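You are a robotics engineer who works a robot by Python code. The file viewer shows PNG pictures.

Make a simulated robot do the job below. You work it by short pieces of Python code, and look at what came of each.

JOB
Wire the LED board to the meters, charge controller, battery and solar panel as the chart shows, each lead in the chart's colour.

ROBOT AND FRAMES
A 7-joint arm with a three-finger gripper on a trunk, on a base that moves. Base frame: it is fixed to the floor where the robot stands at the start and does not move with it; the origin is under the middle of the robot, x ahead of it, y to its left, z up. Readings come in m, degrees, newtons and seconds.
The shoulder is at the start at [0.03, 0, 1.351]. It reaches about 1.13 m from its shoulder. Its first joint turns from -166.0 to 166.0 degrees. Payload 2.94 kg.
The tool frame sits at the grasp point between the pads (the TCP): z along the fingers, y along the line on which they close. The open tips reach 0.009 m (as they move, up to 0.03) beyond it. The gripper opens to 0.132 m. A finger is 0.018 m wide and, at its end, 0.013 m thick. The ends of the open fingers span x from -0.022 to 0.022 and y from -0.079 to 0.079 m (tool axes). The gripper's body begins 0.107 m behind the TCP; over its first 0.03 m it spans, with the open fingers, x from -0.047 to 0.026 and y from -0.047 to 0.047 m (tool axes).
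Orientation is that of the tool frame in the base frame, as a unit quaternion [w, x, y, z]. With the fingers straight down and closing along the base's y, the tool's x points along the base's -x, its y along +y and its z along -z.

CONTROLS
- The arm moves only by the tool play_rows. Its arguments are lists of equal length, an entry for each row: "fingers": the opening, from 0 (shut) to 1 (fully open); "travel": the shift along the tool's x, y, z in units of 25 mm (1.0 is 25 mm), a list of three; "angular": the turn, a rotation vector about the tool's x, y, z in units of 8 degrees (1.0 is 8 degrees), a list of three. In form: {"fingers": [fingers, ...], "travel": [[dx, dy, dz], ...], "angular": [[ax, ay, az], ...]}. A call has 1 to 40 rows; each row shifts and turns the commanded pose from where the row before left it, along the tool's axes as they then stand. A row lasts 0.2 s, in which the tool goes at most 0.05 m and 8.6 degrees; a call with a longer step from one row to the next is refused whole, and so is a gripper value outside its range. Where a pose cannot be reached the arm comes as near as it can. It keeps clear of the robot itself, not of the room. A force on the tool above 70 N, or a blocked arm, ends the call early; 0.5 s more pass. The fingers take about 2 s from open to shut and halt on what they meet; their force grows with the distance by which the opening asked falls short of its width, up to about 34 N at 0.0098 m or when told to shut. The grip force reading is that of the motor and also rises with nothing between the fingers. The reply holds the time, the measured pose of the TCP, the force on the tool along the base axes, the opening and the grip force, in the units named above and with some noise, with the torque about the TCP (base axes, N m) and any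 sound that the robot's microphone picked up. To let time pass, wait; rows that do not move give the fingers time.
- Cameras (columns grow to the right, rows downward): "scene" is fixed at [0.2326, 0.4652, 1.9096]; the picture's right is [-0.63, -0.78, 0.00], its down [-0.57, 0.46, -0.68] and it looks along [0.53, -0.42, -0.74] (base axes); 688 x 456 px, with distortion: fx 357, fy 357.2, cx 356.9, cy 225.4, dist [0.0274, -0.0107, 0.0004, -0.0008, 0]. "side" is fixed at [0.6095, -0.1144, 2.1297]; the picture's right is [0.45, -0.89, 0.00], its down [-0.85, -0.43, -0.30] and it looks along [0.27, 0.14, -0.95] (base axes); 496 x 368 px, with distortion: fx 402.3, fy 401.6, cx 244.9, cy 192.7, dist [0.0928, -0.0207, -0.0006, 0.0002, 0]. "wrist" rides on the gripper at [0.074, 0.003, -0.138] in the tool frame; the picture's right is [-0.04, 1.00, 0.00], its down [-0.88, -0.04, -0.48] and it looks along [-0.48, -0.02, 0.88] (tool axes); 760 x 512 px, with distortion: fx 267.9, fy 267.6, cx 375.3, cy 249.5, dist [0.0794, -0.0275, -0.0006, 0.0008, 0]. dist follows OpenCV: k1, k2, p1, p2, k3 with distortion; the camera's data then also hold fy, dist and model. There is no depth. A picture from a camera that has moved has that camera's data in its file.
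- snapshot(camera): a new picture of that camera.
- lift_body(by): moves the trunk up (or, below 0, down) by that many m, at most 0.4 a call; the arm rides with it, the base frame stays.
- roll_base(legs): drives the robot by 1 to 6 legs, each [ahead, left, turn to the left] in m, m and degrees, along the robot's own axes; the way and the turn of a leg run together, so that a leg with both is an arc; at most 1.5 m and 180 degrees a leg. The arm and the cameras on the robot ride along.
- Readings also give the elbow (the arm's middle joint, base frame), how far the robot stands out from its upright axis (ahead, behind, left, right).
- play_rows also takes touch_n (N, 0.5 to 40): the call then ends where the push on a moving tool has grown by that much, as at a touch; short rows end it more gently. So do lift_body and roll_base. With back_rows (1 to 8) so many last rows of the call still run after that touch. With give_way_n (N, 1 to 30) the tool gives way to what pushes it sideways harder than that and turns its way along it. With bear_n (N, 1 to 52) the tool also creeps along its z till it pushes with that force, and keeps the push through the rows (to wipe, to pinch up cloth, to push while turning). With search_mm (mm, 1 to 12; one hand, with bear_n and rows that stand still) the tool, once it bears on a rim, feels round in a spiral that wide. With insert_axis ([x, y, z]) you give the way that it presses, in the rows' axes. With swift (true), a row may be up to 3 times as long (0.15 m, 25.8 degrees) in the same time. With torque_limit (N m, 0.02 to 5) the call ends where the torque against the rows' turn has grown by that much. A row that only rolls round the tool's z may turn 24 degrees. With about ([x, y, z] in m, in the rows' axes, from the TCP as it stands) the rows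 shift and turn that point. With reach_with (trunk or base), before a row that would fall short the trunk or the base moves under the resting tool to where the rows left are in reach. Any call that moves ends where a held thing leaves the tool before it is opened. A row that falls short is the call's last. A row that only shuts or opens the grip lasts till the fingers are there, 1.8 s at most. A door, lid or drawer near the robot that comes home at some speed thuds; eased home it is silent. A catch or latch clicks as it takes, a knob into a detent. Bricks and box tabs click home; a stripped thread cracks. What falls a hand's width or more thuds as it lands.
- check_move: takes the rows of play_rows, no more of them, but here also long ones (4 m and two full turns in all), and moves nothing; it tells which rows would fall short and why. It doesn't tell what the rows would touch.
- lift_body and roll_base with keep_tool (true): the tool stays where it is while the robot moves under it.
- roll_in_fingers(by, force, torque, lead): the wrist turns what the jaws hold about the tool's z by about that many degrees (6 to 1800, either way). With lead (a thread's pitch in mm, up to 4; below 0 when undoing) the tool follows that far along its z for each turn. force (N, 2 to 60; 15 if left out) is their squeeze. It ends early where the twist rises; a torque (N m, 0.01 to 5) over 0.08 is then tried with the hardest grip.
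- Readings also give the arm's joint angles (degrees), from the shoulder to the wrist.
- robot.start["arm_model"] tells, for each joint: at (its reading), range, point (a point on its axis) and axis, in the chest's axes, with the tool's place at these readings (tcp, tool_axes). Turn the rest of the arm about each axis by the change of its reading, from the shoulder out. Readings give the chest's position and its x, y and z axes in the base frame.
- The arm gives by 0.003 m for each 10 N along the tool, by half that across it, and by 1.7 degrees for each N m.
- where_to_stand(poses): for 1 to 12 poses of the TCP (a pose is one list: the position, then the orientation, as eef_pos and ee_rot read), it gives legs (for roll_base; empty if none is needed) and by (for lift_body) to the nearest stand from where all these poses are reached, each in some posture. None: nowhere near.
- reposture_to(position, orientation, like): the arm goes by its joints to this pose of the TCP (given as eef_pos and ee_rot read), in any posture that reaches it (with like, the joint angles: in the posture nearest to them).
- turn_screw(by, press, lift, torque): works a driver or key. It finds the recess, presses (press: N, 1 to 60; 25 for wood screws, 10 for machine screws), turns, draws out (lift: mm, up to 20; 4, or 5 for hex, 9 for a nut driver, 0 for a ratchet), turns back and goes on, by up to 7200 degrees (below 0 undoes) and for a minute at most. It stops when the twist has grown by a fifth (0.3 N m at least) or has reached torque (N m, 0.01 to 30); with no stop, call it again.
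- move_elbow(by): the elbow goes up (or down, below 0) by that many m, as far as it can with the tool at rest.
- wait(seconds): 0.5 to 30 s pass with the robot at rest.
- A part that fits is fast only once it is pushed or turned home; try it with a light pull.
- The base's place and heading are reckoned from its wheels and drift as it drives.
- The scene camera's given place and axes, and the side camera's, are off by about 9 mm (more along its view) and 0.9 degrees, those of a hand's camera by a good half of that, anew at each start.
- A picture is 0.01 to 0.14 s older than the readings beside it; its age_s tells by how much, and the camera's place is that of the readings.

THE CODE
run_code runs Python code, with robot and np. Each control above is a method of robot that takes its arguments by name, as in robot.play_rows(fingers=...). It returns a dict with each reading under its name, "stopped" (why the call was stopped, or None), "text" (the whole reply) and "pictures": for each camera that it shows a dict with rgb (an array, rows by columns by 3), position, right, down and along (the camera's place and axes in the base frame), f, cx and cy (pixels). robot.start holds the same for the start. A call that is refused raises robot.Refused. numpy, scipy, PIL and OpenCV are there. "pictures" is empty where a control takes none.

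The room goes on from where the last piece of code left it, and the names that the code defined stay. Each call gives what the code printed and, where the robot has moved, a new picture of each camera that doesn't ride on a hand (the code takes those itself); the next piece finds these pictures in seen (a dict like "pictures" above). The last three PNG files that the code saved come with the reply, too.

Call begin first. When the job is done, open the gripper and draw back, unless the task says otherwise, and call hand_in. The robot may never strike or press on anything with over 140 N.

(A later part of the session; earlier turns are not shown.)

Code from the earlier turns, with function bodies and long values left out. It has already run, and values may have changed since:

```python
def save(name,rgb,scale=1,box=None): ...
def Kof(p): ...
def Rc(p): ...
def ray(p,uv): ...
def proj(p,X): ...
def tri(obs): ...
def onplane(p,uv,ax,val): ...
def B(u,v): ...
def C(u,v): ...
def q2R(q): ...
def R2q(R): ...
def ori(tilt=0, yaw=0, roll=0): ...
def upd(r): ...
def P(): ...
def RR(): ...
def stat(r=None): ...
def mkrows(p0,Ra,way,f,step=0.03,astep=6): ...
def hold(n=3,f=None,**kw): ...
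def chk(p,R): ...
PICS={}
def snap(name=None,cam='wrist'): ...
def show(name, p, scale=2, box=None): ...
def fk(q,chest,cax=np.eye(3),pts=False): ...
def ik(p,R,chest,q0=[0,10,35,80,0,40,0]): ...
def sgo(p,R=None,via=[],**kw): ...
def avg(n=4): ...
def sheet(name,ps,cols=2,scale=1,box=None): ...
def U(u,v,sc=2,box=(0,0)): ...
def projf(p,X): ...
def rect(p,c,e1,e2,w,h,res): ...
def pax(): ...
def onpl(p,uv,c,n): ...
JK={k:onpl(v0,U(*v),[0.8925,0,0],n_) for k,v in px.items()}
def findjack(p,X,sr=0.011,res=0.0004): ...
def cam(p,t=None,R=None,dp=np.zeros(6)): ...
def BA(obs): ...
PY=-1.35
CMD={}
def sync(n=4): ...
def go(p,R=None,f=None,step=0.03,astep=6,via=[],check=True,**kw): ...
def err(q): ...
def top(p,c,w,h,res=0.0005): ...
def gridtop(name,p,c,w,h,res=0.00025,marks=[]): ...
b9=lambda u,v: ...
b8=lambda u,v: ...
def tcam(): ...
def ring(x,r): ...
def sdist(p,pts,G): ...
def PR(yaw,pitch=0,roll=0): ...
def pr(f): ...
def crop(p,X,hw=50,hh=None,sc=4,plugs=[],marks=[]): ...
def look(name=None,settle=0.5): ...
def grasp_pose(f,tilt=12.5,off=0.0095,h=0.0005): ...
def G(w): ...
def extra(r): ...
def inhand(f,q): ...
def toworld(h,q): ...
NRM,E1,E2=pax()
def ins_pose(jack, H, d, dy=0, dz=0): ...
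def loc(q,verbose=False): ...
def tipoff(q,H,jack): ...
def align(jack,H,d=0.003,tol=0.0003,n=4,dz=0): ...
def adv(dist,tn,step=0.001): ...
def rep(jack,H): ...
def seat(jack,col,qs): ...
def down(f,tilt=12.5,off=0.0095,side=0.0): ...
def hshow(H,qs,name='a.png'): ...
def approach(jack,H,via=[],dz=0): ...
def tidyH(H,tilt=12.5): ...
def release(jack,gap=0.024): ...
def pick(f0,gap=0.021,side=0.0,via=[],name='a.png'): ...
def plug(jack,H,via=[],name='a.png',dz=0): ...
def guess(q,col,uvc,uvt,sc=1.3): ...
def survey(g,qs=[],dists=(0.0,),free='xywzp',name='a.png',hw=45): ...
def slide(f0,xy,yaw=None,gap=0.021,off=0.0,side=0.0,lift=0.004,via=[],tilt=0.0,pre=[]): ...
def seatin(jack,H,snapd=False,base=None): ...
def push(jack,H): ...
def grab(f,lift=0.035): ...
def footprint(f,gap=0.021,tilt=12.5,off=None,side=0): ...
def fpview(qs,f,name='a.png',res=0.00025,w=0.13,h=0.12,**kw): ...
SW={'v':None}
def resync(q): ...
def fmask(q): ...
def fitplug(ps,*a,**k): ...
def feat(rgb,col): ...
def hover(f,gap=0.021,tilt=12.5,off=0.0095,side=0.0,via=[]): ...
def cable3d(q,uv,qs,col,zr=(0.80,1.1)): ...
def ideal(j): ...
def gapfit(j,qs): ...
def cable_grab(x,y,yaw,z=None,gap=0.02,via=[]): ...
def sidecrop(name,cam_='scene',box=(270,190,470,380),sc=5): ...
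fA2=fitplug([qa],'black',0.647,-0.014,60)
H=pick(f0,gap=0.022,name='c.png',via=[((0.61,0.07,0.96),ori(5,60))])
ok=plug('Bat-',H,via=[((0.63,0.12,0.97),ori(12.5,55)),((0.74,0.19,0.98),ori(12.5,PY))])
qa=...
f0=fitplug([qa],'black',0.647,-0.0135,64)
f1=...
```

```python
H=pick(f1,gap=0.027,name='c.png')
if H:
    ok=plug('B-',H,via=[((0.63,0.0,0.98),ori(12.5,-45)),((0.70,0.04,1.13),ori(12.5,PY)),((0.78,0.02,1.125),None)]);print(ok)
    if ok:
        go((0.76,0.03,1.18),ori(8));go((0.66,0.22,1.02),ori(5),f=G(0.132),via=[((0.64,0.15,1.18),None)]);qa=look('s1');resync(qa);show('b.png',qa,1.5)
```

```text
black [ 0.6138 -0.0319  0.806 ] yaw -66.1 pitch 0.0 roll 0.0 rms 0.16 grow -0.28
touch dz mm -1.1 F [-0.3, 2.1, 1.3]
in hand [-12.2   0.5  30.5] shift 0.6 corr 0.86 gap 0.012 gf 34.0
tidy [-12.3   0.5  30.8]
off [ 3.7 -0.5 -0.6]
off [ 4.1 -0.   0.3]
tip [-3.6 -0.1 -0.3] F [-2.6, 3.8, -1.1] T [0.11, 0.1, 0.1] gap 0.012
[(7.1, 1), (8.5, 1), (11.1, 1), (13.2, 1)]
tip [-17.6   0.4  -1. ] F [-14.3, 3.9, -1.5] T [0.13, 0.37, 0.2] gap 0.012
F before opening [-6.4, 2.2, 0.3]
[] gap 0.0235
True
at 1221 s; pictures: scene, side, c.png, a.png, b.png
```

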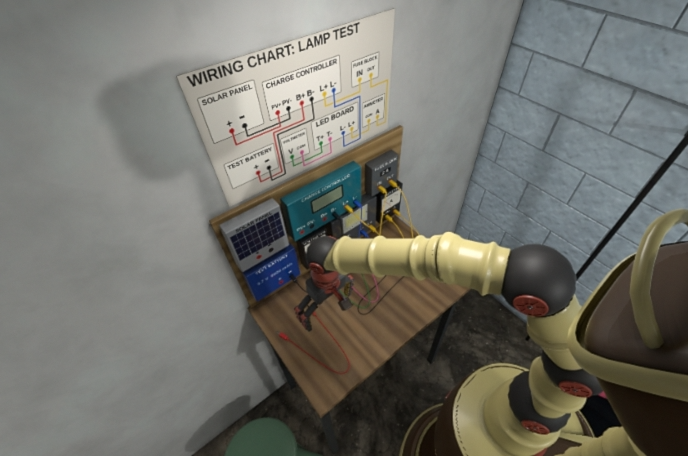

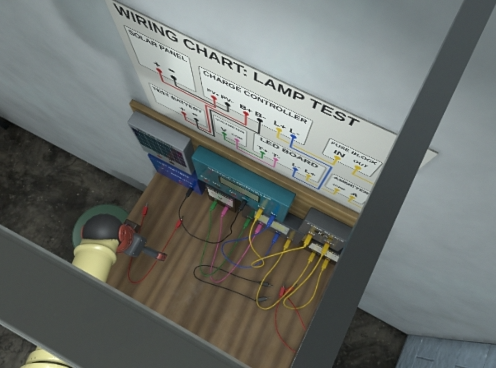

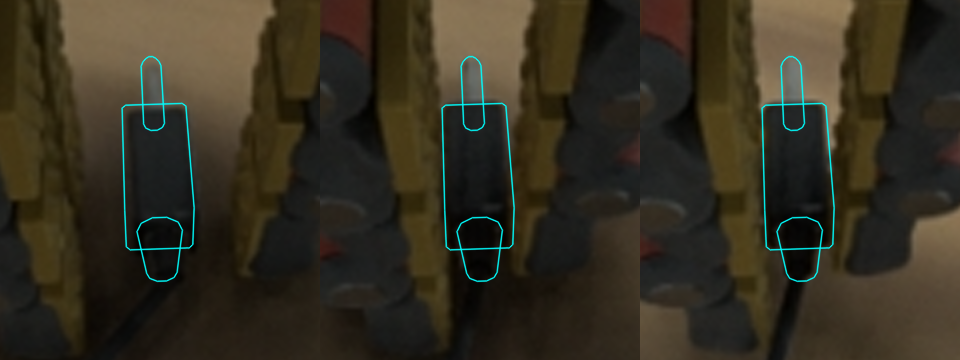

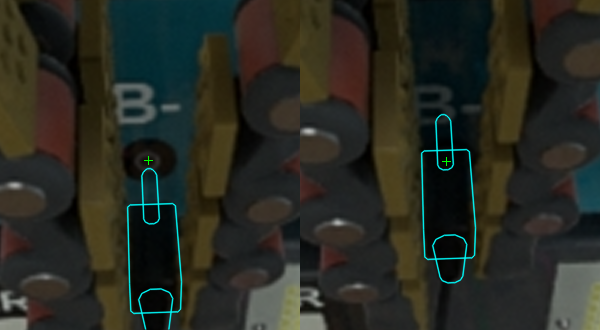

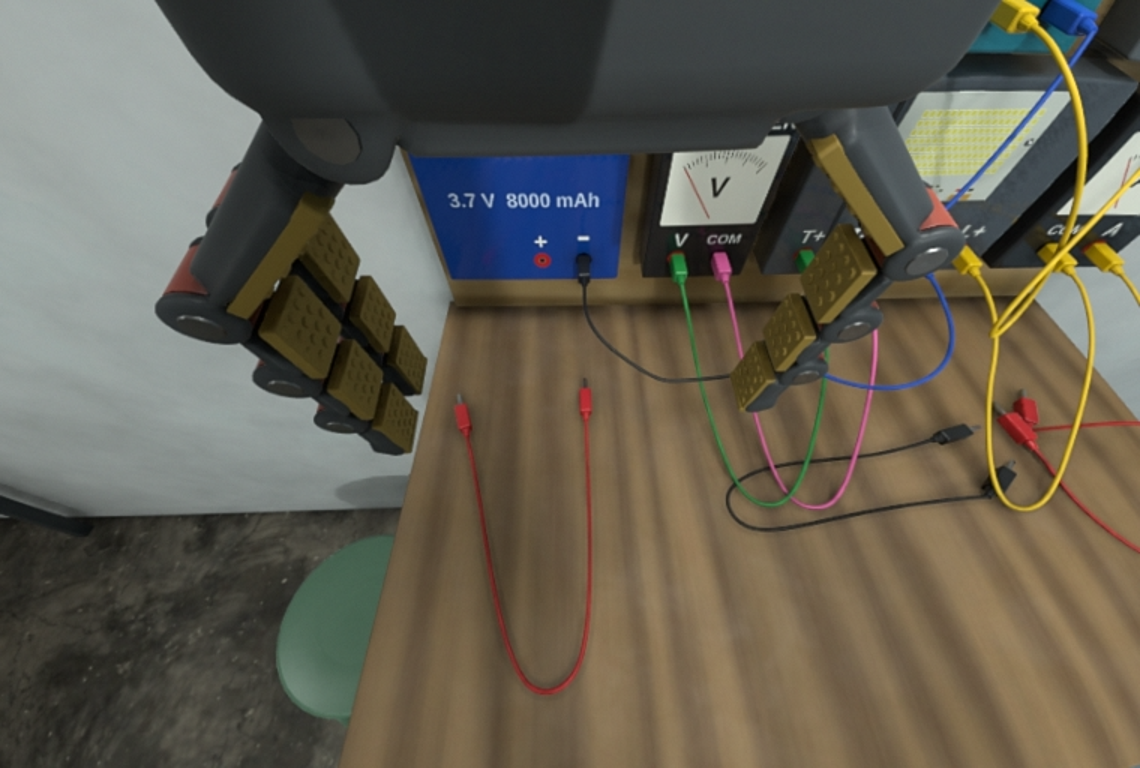

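```python
f0=fitplug([qa],'red',0.789,0.2106,-2);pr(f0)
SW['v']=(0,0.03)
H=pick(f0,gap=0.02,name='c.png')
if H:
    ok=plug('B+',H,via=[((0.73,0.225,0.93),ori(12.5,PY)),((0.72,0.17,1.12),None),((0.78,0.06,1.13),None)]);print(ok)
    if ok:
        go((0.76,0.07,1.18),ori(8));go((0.68,0.30,1.02),ori(5),f=G(0.132),via=[((0.64,0.25,1.18),None)]);qa=look('s1');resync(qa);show('b.png',qa,1.5)
```

```text
red [0.7892 0.2111 0.806 ] yaw -1.1 pitch 0.0 roll 0.0 rms 0.07 grow -0.02
red [0.7885 0.2106 0.806 ] yaw -1.2 pitch 0.0 roll 0.0 rms 0.10 grow -0.17
touch dz mm -1.5 F [-0.4, -0.4, 0.5]
in hand [-11.2   0.5  30.1] shift 0.6 corr 0.95 gap 0.012 gf 34.5
tidy [-11.4   0.5  30.4]
off [ 4.3 -0.3  1.2]
off [4.7 0.6 0.5]
off [ 3.7 -0.4 -0.4]
tip [-4.1  0.  -0.7] F [-0.4, 4.8, 3.1] T [0.11, -0.15, 0.2] gap 0.012
[(7.2, 1), (7.1, 1), (9.6, 1), (11.4, 1), (13.3, 1)]
tip [-17.4   0.2  -0.8] F [-13.0, 3.6, 3.0] T [0.1, 0.17, 0.21] gap 0.012
F before opening [-5.6, 4.4, 2.7]
[] gap 0.0233
True
at 1290 s; pictures: scene, side, c.png, a.png, b.png
```

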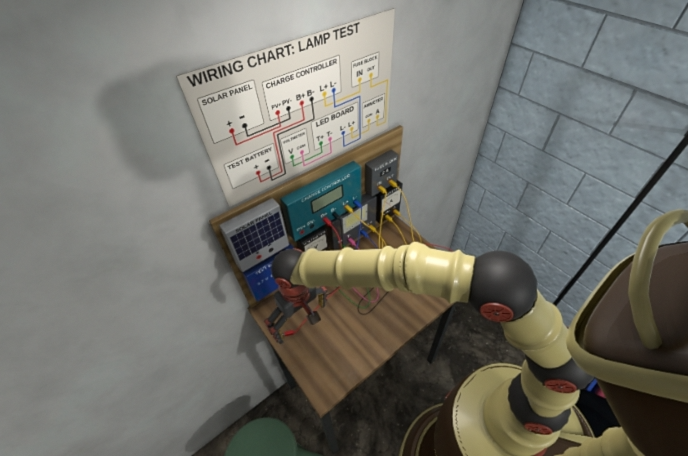

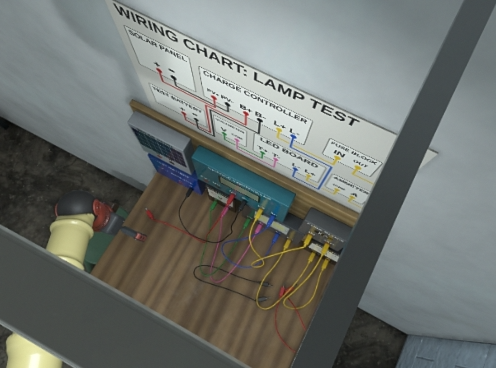

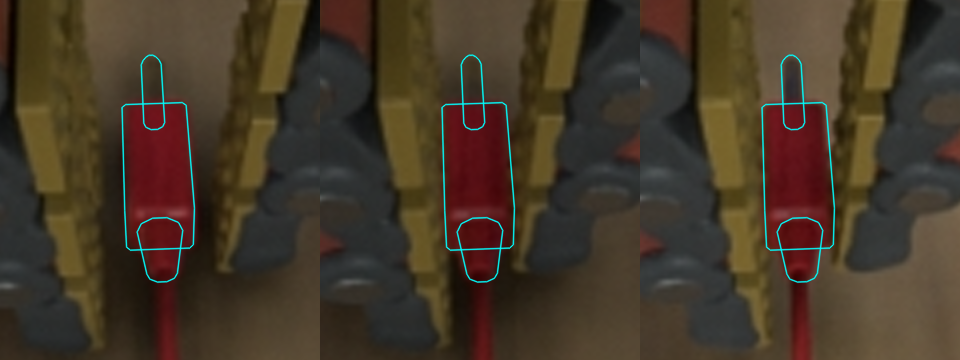

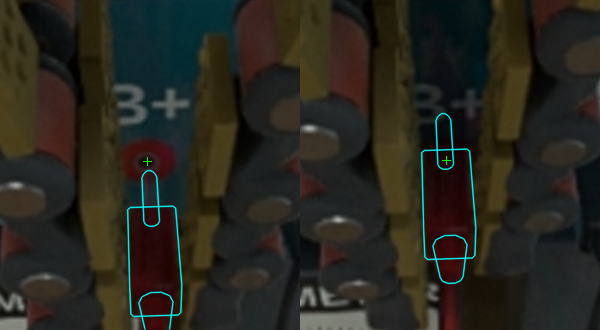

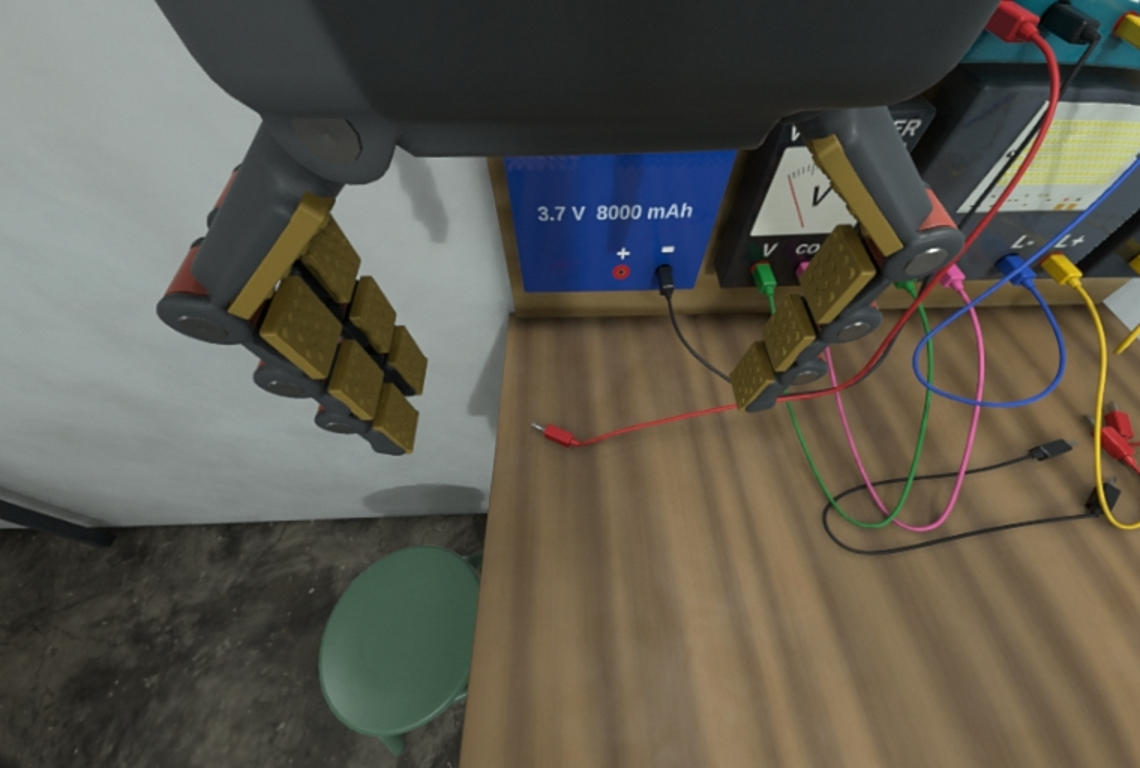

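```python
g=guess(qa,'red',(560,435),(533,424),1.5);print(g)
go((0.75,0.295,0.93),ori(10,g['yaw']),f=G(0.03),via=[((0.70,0.31,0.98),ori(8,40))]);qb=look('s2');resync(qb)
f0=fitplug([qa,qb],'red',*g['c'][:2],g['yaw']);pr(f0)
H=pick(f0,gap=0.022,name='c.png')
```

```text
{'col': 'red', 'c': array([0.7718, 0.3122, 0.807 ]), 'yaw': 62.18146580874895}
red [0.7712 0.3137 0.806 ] yaw 62.5 pitch 0.0 roll 0.0 rms 0.13 grow -0.07
red [0.7704 0.3135 0.806 ] yaw 63.4 pitch 0.0 roll 0.0 rms 0.16 grow -0.04
touch dz mm -0.3 F [0.6, -0.4, -0.1]
in hand [-10.9   0.5  30.3] shift -1.2 corr 0.81 gap 0.0121 gf 34.0
tidy [-11.    0.5  30.5]
at 1308 s; pictures: scene, side, c.png
```

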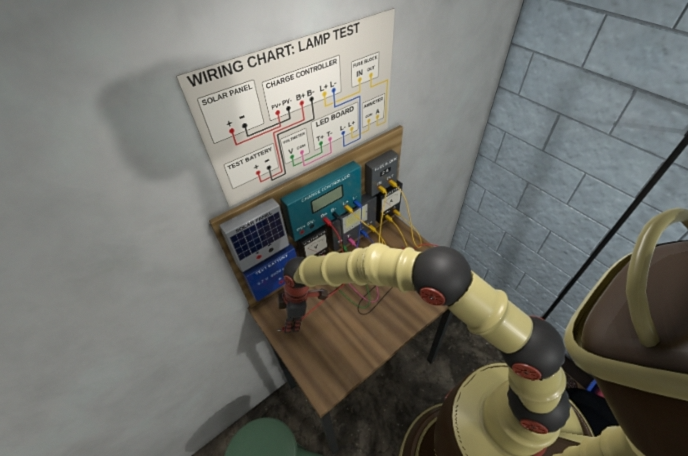

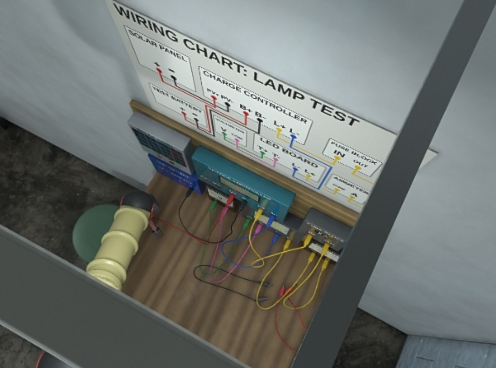

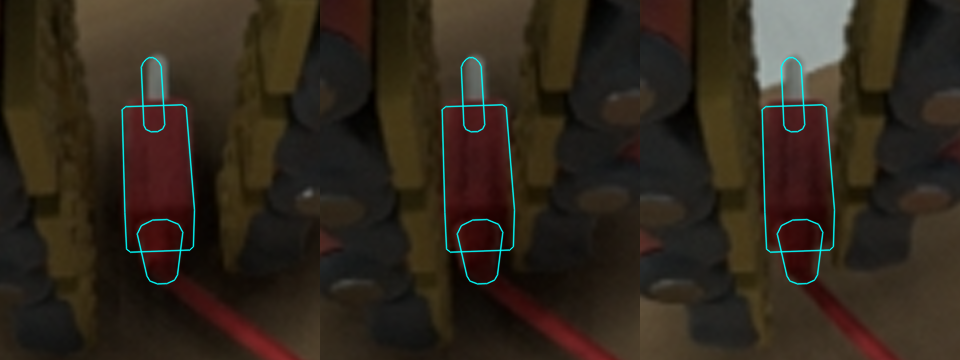

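```python
ok=plug('Bat+',H,via=[((0.765,0.275,0.93),ori(12.5,15)),((0.785,0.252,0.93),ori(12.5,PY))]);print(ok)
if ok:
    go((0.77,0.27,1.0),ori(5));go((0.60,-0.08,0.99),ori(-3),f=G(0.132),via=[((0.62,0.25,1.02),None)]);qa=look('s1');resync(qa);show('b.png',qa,1.5)
```

```text
no jacks seen
off [ 4.7 -1.5 -1.5]
no jacks seen
off [ 4.8 -0.6 -0.2]
no jacks seen
off [3.6 0.1 0.9]
no jacks seen
tip [-4.3  0.7 -0.2] F [-1.0, 0.8, -1.1] T [0.05, 0.07, 0.08] gap 0.0121
[(10.5, 1), (15.6, 1), (18.9, 1)]
no jacks seen
tip [-16.2   1.2  -1.6] F [-18.8, -3.0, 1.3] T [-0.08, 0.36, -0.02] gap 0.0121
False
at 1329 s; pictures: scene, side, a.png
```

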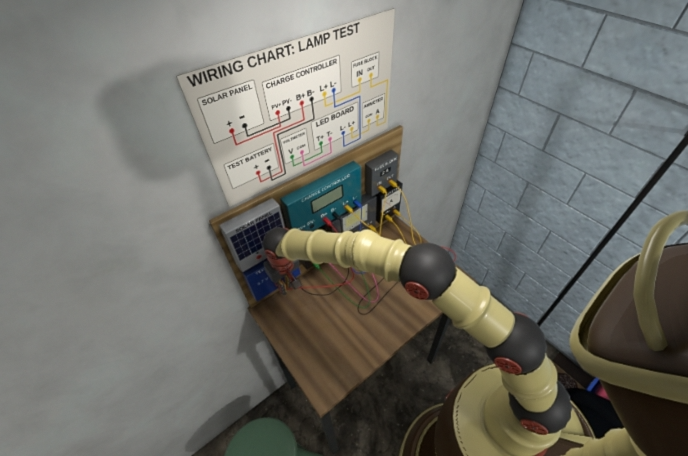

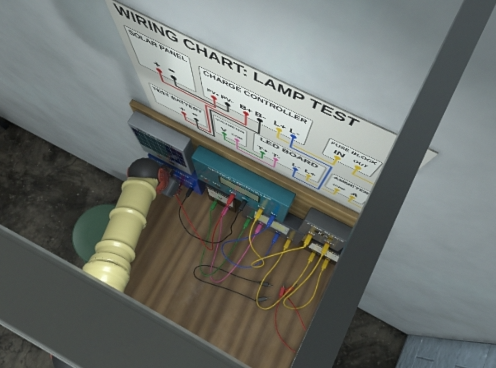

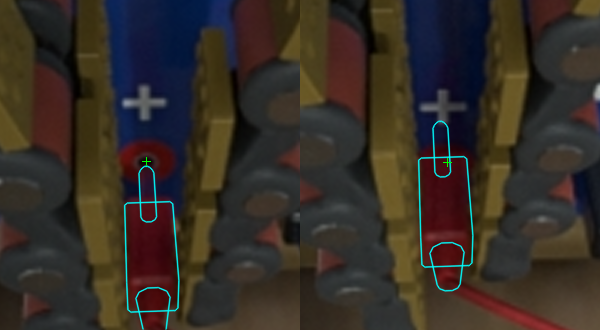

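```python
release('Bat+')
go((0.80,0.335,0.99),ori(10),f=0.0);hold(3);v1=loc(look())
save('a.png',np.hstack([crop(v1,JK[j]-NRM*0.01,25,25,6) for j in ('Bat+','Bat-','V')]))
go((0.60,-0.08,0.99),ori(-3),f=G(0.132),via=[((0.62,0.28,1.02),None)]);qa=look('s1');resync(qa);show('b.png',qa,1.5)
```

```text
F before opening [-3.9, -1.6, -2.6]
[] gap 0.0238
at 1344 s; pictures: scene, side, a.png, b.png
```

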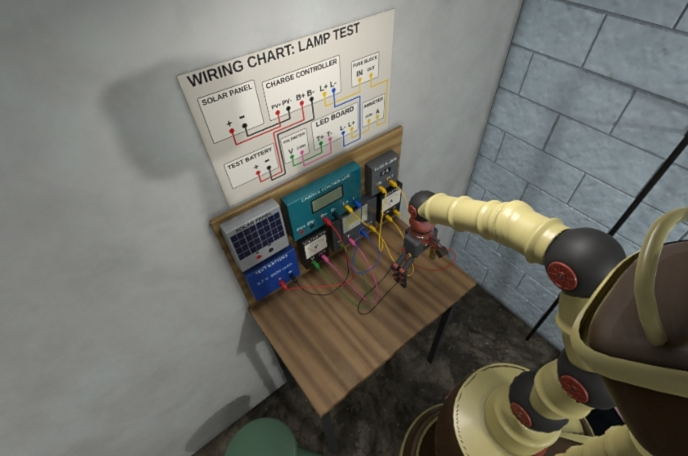

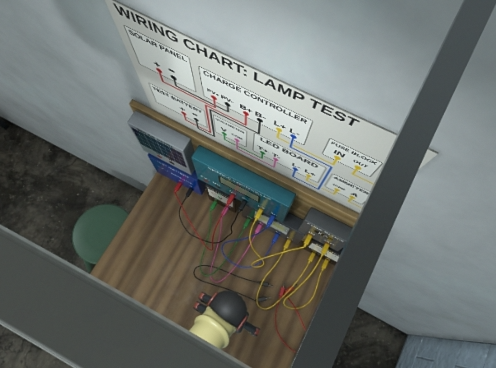

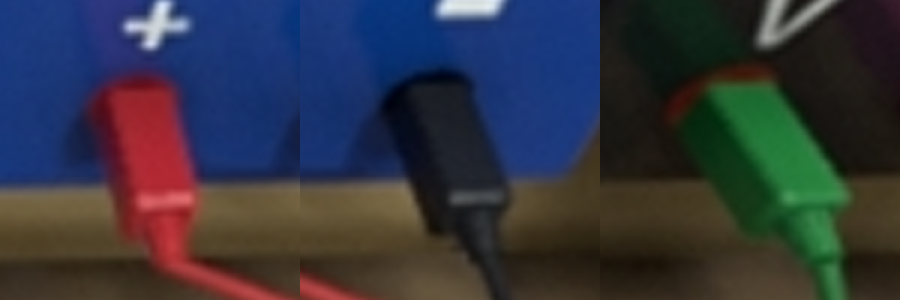

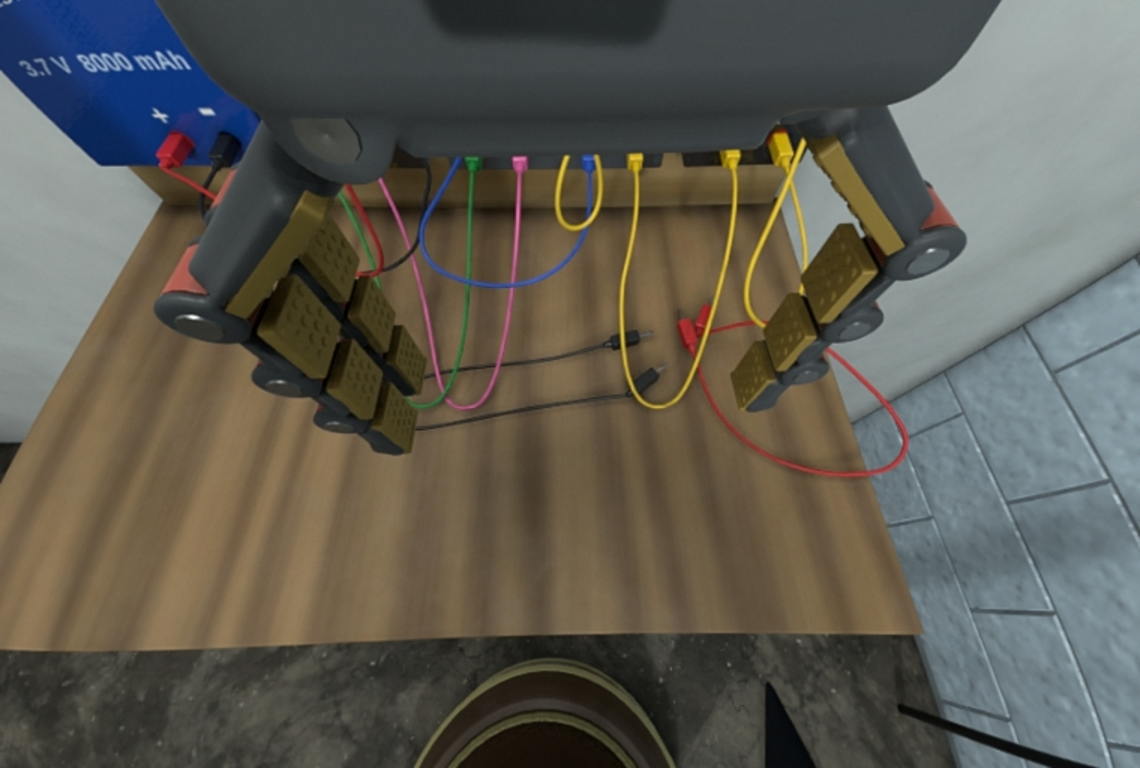

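```python
gridtop('c.png',qa,(0.68,-0.04,0.802),0.26,0.12,0.0004)
q=cable_grab(0.6695,-0.035,98,gap=0.018,via=[((0.61,-0.05,0.95),ori(0,60))])
go(CMD['p']+[-0.03,0,0.02],step=0.005,touch_n=4);q2=look();stat()
sheet('a.png',[q,q2],2,1.6,(180,150,580,450))
```

```text
touch [ 0.6694 -0.035   0.8291]
t 1356.8 p [0.6694, -0.0354, 0.8291] yaw/roll/tilt [97.7 -0.1  0.2] F [0.0, -0.8, 0.4] T [0.0, -0.02, 0.03] gap 0.0001 gf 32.2 q [3.9, 8.8, 34.5, 96.3, 0.6, 40.0, -102.2]
t 1359.5 p [0.6398, -0.0348, 0.8498] yaw/roll/tilt [97.7 -0.1  0.2] F [-0.2, -0.5, 0.8] T [0.01, -0.02, 0.02] gap 0.0001 gf 31.9 q [4.1, 3.9, 34.5, 100.7, 0.6, 40.5, -102.3]
at 1359 s; pictures: scene, side, c.png, a.png
```

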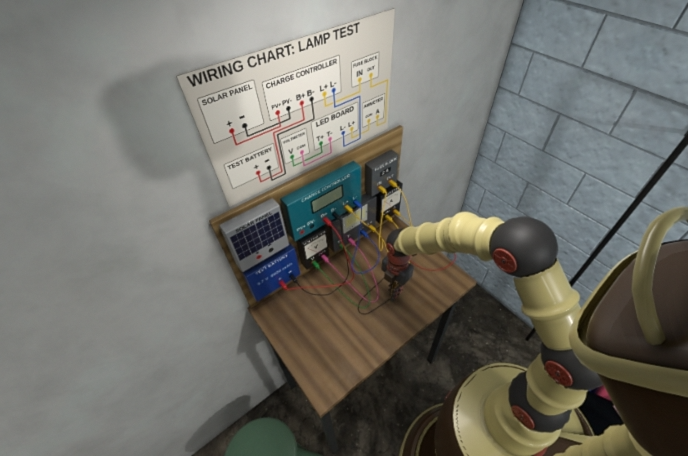

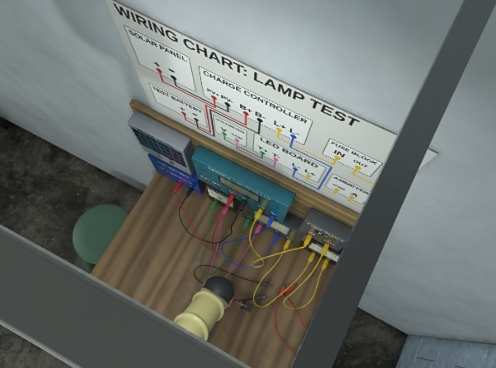

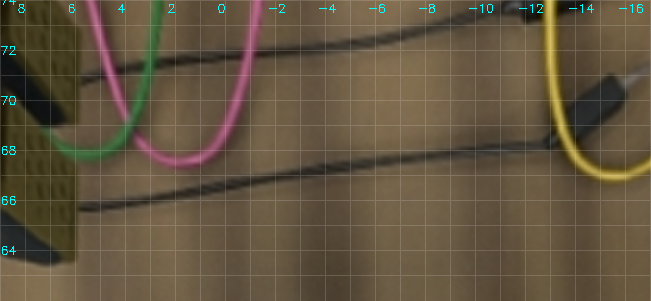

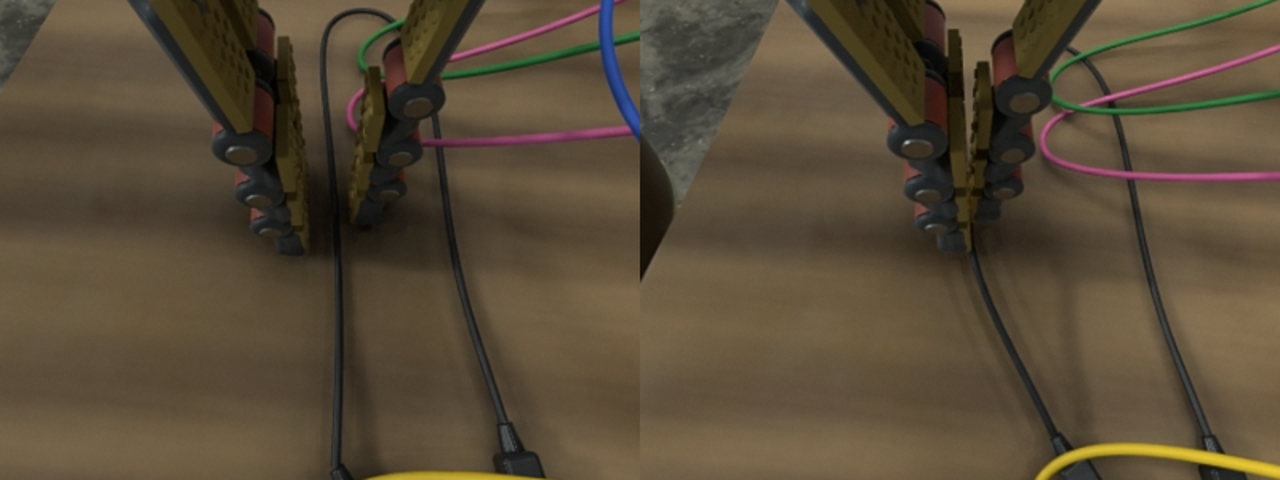

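```python
go((0.57,-0.035,0.875),step=0.005,touch_n=3);go((0.565,-0.06,1.0),ori(0,70),step=0.005,touch_n=3);q1=look();stat();sidecrop('a.png',box=(320,170,480,340),sc=4)
go((0.59,-0.07,1.15),ori(0,45),step=0.005,touch_n=3);q2=look();stat();sidecrop('b.png',box=(320,170,480,340),sc=4)
```

```text
STOPPED: stopped in row 8: the held thing left the tool; the commanded pose is now the measured one
["joints allow a turn about the tool's z of: [270.0, -70.0]", 'stopped in row 8: the held thing left the tool; the commanded pose is now the measured one']
t 1365.5 p [0.5672, -0.0415, 0.9021] yaw/roll/tilt [91.6 -0.   0.2] F [-0.4, 0.6, 0.1] T [-0.01, -0.02, 0.02] gap 0.0001 gf 28.5 q [5.5, -8.1, 33.0, 110.9, 0.2, 44.0, -97.4]
t 1377.2 p [0.5912, -0.0689, 1.1503] yaw/roll/tilt [45.2 -0.1  0.1] F [-0.6, -0.2, 0.1] T [0.03, -0.01, 0.01] gap 0.0001 gf 27.6 q [8.8, -9.6, 16.7, 95.4, 0.1, 77.3, -54.2]
at 1377 s; pictures: scene, side, a.png, b.png
```

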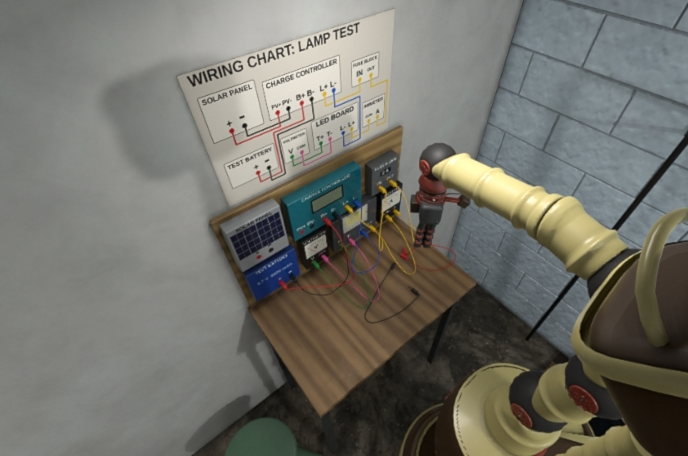

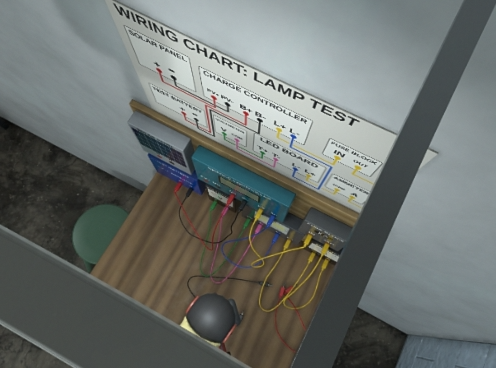

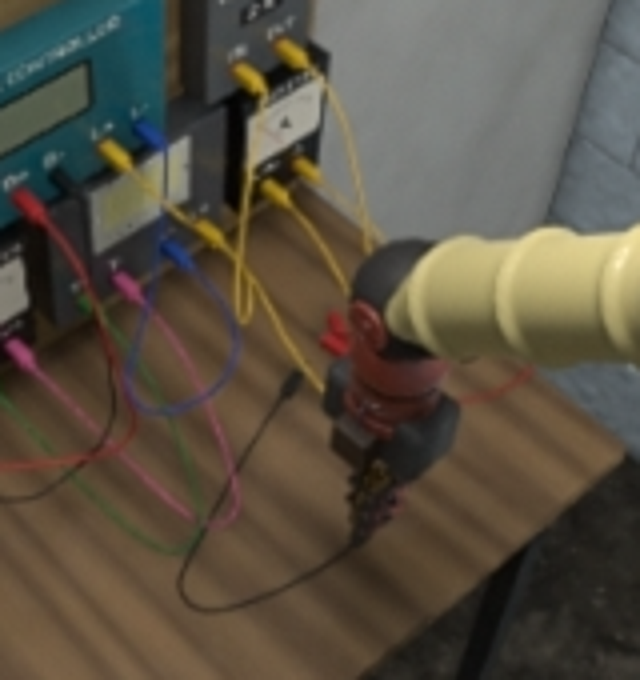

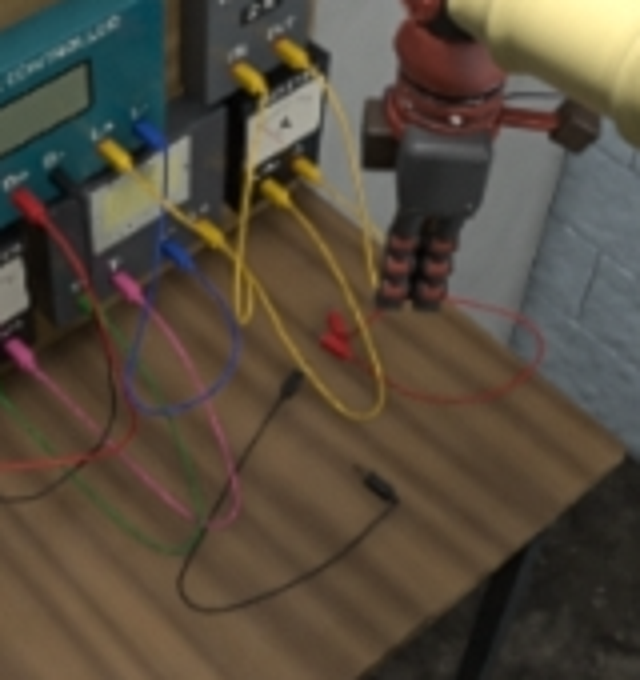

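```python
go((0.58,-0.08,0.94),ori(-5),f=G(0.11));qa=look('s1');resync(qa)
gridtop('a.png',qa,(0.66,-0.06,0.805),0.36,0.26,0.0004)
```

```text
at 1380 s; pictures: scene, side, a.png
```

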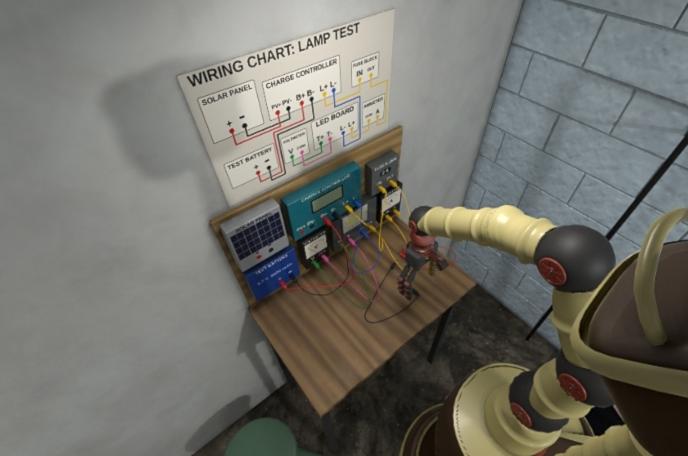

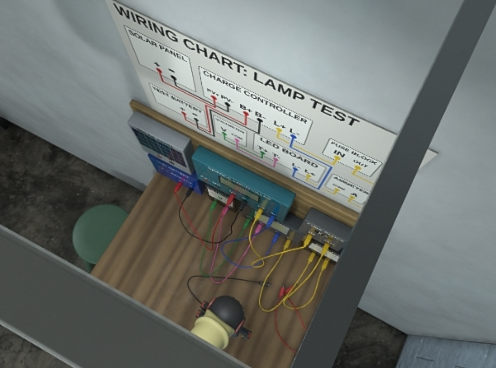

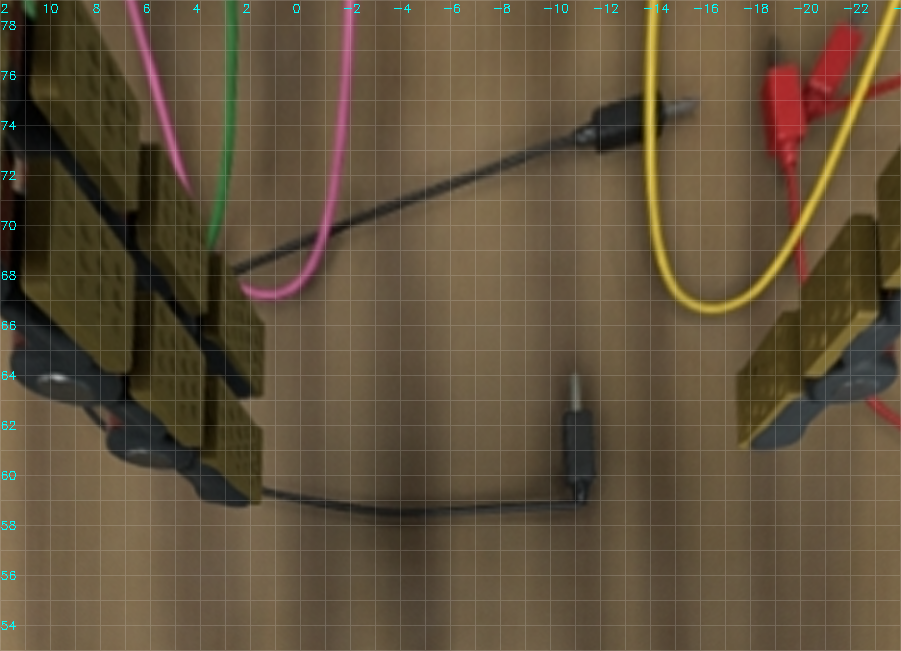

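```python
f0=fitplug([qa],'black',0.61,-0.109,3);pr(f0)
f1=slide(f0,(0.58,-0.15),-70,gap=0.02,off=-0.006,lift=0.006)
H=None
if f1:
    show('b.png',PICS['sl'],1.6,(200,180,560,460))
    H=pick(f1,gap=0.025,name='c.png')
```

```text
black [ 0.6098 -0.1109  0.806 ] yaw 1.6 pitch 0.0 roll 0.0 rms 0.17 grow -0.04
black [ 0.6094 -0.1104  0.806 ] yaw 2.7 pitch 0.0 roll 0.0 rms 0.17 grow -0.17
touch dz mm -0.9 F [0.7, 0.4, 0.9]
gap 0.012
black [ 0.5815 -0.1498  0.806 ] yaw -68.9 pitch 0.0 roll 0.0 rms 0.16 grow -0.07
black [ 0.582  -0.1483  0.806 ] yaw -70.2 pitch 0.0 roll 0.0 rms 0.16 grow -0.26
touch dz mm -1.8 F [1.4, 0.4, 2.0]
in hand [-13.5   0.5  30.9] shift 1.6 corr 0.86 gap 0.0119 gf 33.3
tidy [-13.6   0.5  31.1]
at 1416 s; pictures: scene, side, b.png, c.png
```

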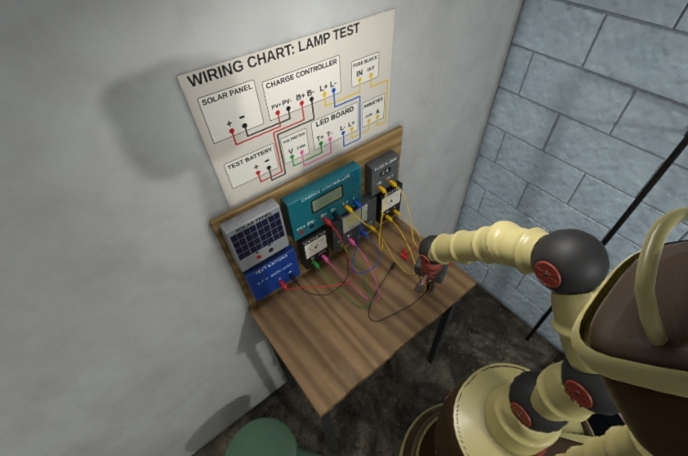

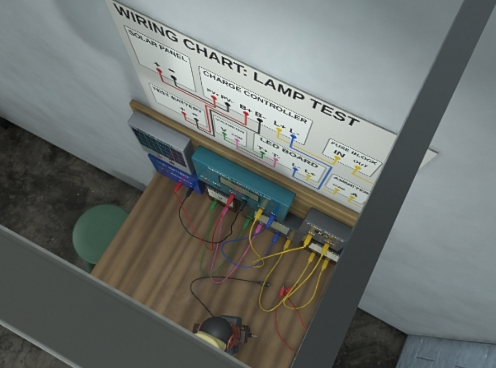

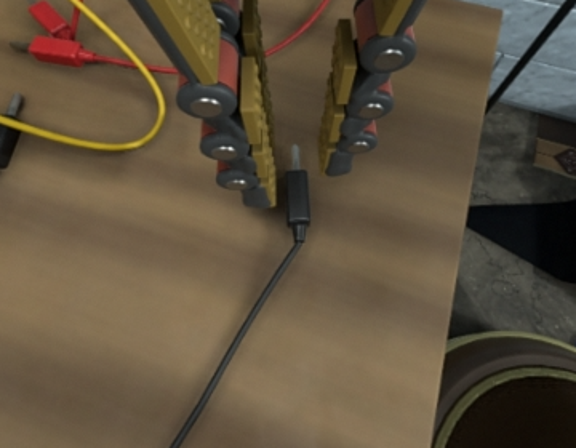

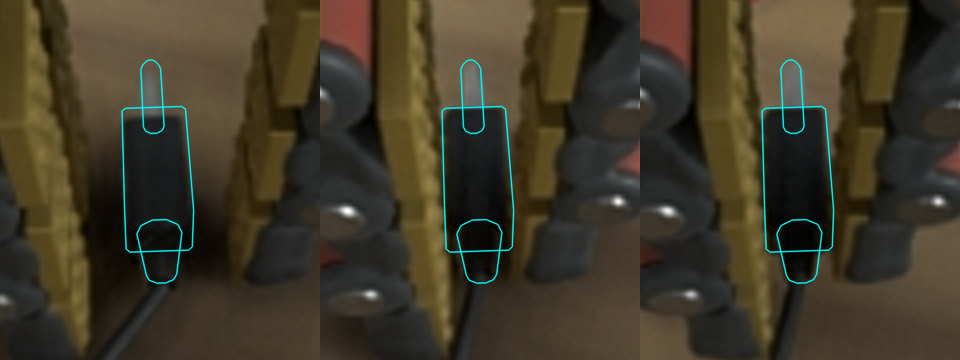

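```python
def sgo2(*a,**k):
    r=go(*a,**k)
    if r.get('stopped'): raise RuntimeError('stopped')
sgo2((0.56,-0.14,1.05),ori(12.5,-40),step=0.005,touch_n=3.2)
sgo2((0.55,-0.09,1.24),ori(12.5,-10),step=0.005,touch_n=3.2);q1=look();sidecrop('a.png',box=(320,170,480,340),sc=3.5)
sgo2((0.56,-0.07,1.39),ori(20,0),step=0.004,touch_n=3.2);upd(robot.wait(seconds=2));q2=look();stat();sidecrop('b.png',box=(320,170,480,340),sc=3.5)
```

```text
t 1443.8 p [0.555, -0.0722, 1.3895] yaw/roll/tilt [ 0.1  0.3 19.9] F [0.2, -0.5, 0.0] T [0.0, 0.0, 0.0] gap 0.0119 gf 34.2 q [13.1, -15.1, 4.2, 83.0, 4.9, 88.2, -12.6]
at 1444 s; pictures: scene, side, a.png, b.png
```

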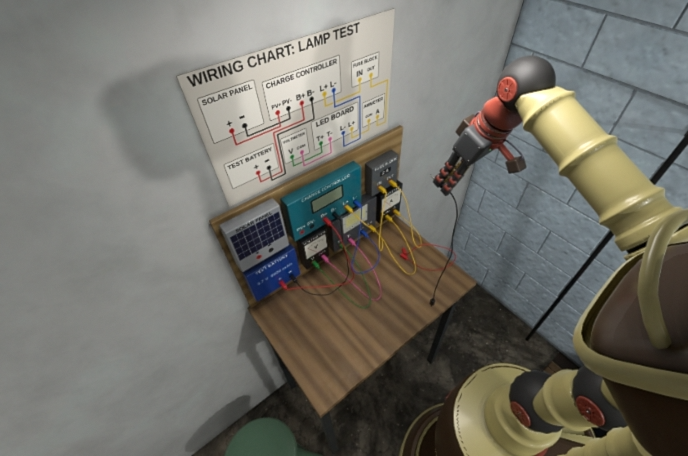

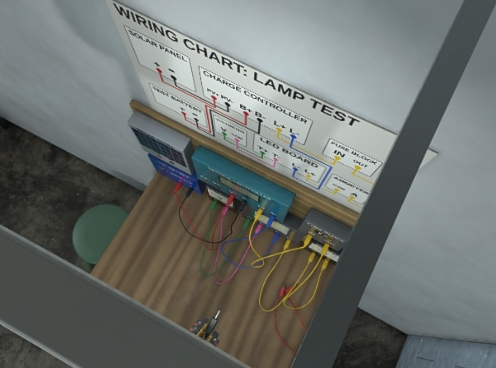

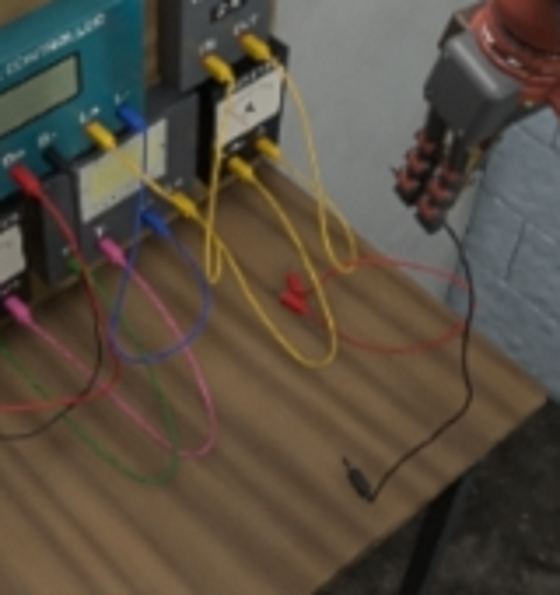

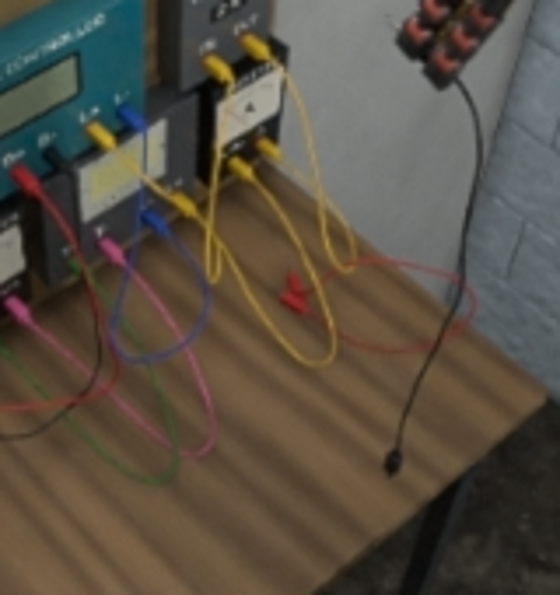

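```python
sgo2((0.67,0.29,1.39),ori(20,0),step=0.008);upd(robot.wait(seconds=3))
sgo2((0.67,0.27,1.33),ori(16,0),step=0.005)
sgo2((0.67,0.15,1.25),ori(12.5,0),step=0.005)
sgo2((0.67,0.0,1.17),ori(12.5,PY),step=0.005);sidecrop('b.png',box=(250,200,450,400),sc=3.5)
q=look();resync(q);save('c.png',crop(q,toworld(H,q)['c'],40,45,4,plugs=[toworld(H,q)]))
```

```text
at 1477 s; pictures: scene, side, b.png, c.png
```

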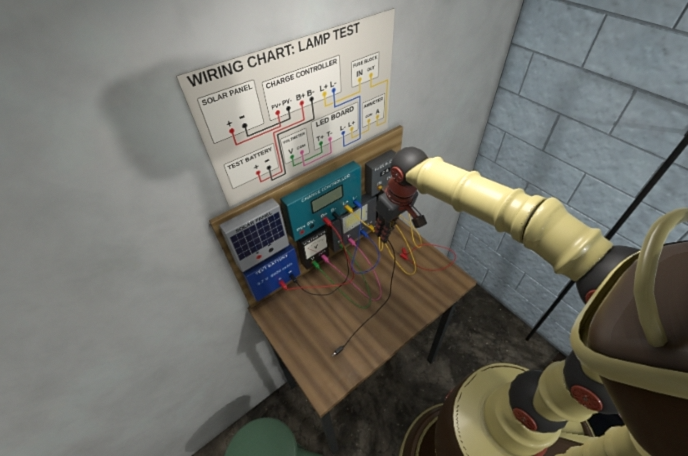

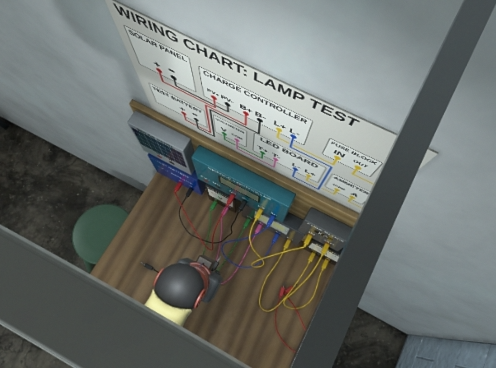

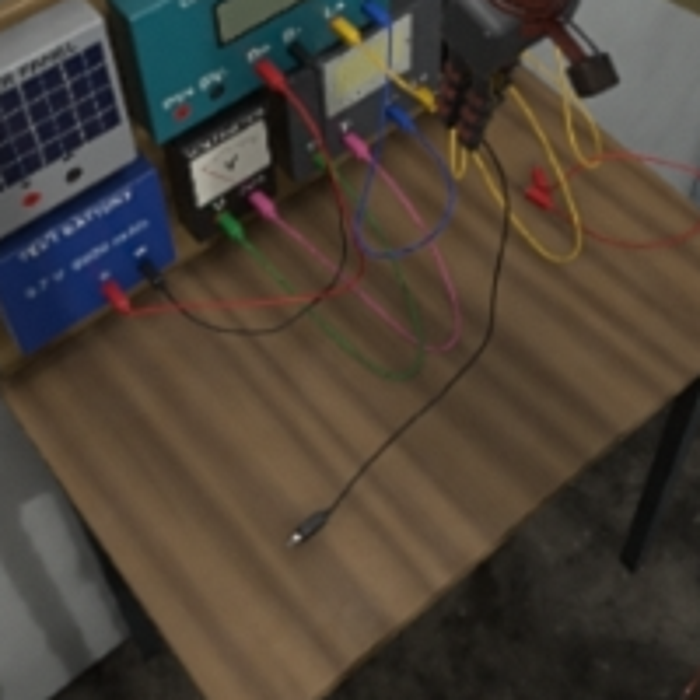

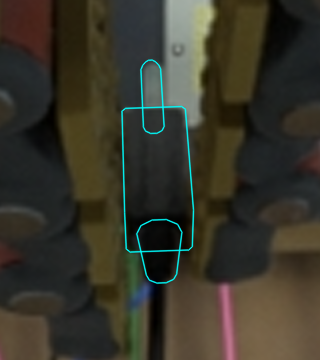

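```python
ok=plug('PV-',H,via=[((0.76,0.10,1.13),None)]);print(ok)
if ok:
    go((0.80,0.15,1.19),ori(8));go((0.66,0.31,1.03),ori(-5,20),f=G(0.132),via=[((0.70,0.31,1.19),None)]);qa=look('s1');resync(qa);show('b.png',qa,1.5)
```

```text
off [1.4 0.6 0.7]
off [ 4.7 -0.7 -0.4]
off [ 3.8  0.4 -0.4]
tip [-4.7  0.9 -0.6] F [-0.6, 0.0, -0.5] T [0.02, 0.09, 0.03] gap 0.0119
[(10.4, 0), (6.8, 0), (8.8, 1), (9.8, 1), (12.4, 1), (17.3, 1)]
tip [-18.5   0.9  -0.8] F [-16.2, -3.0, -0.4] T [-0.07, 0.38, -0.06] gap 0.0119
F before opening [-8.3, -2.4, 0.5]
[] gap 0.0238
True
at 1517 s; pictures: scene, side, a.png, b.png
```

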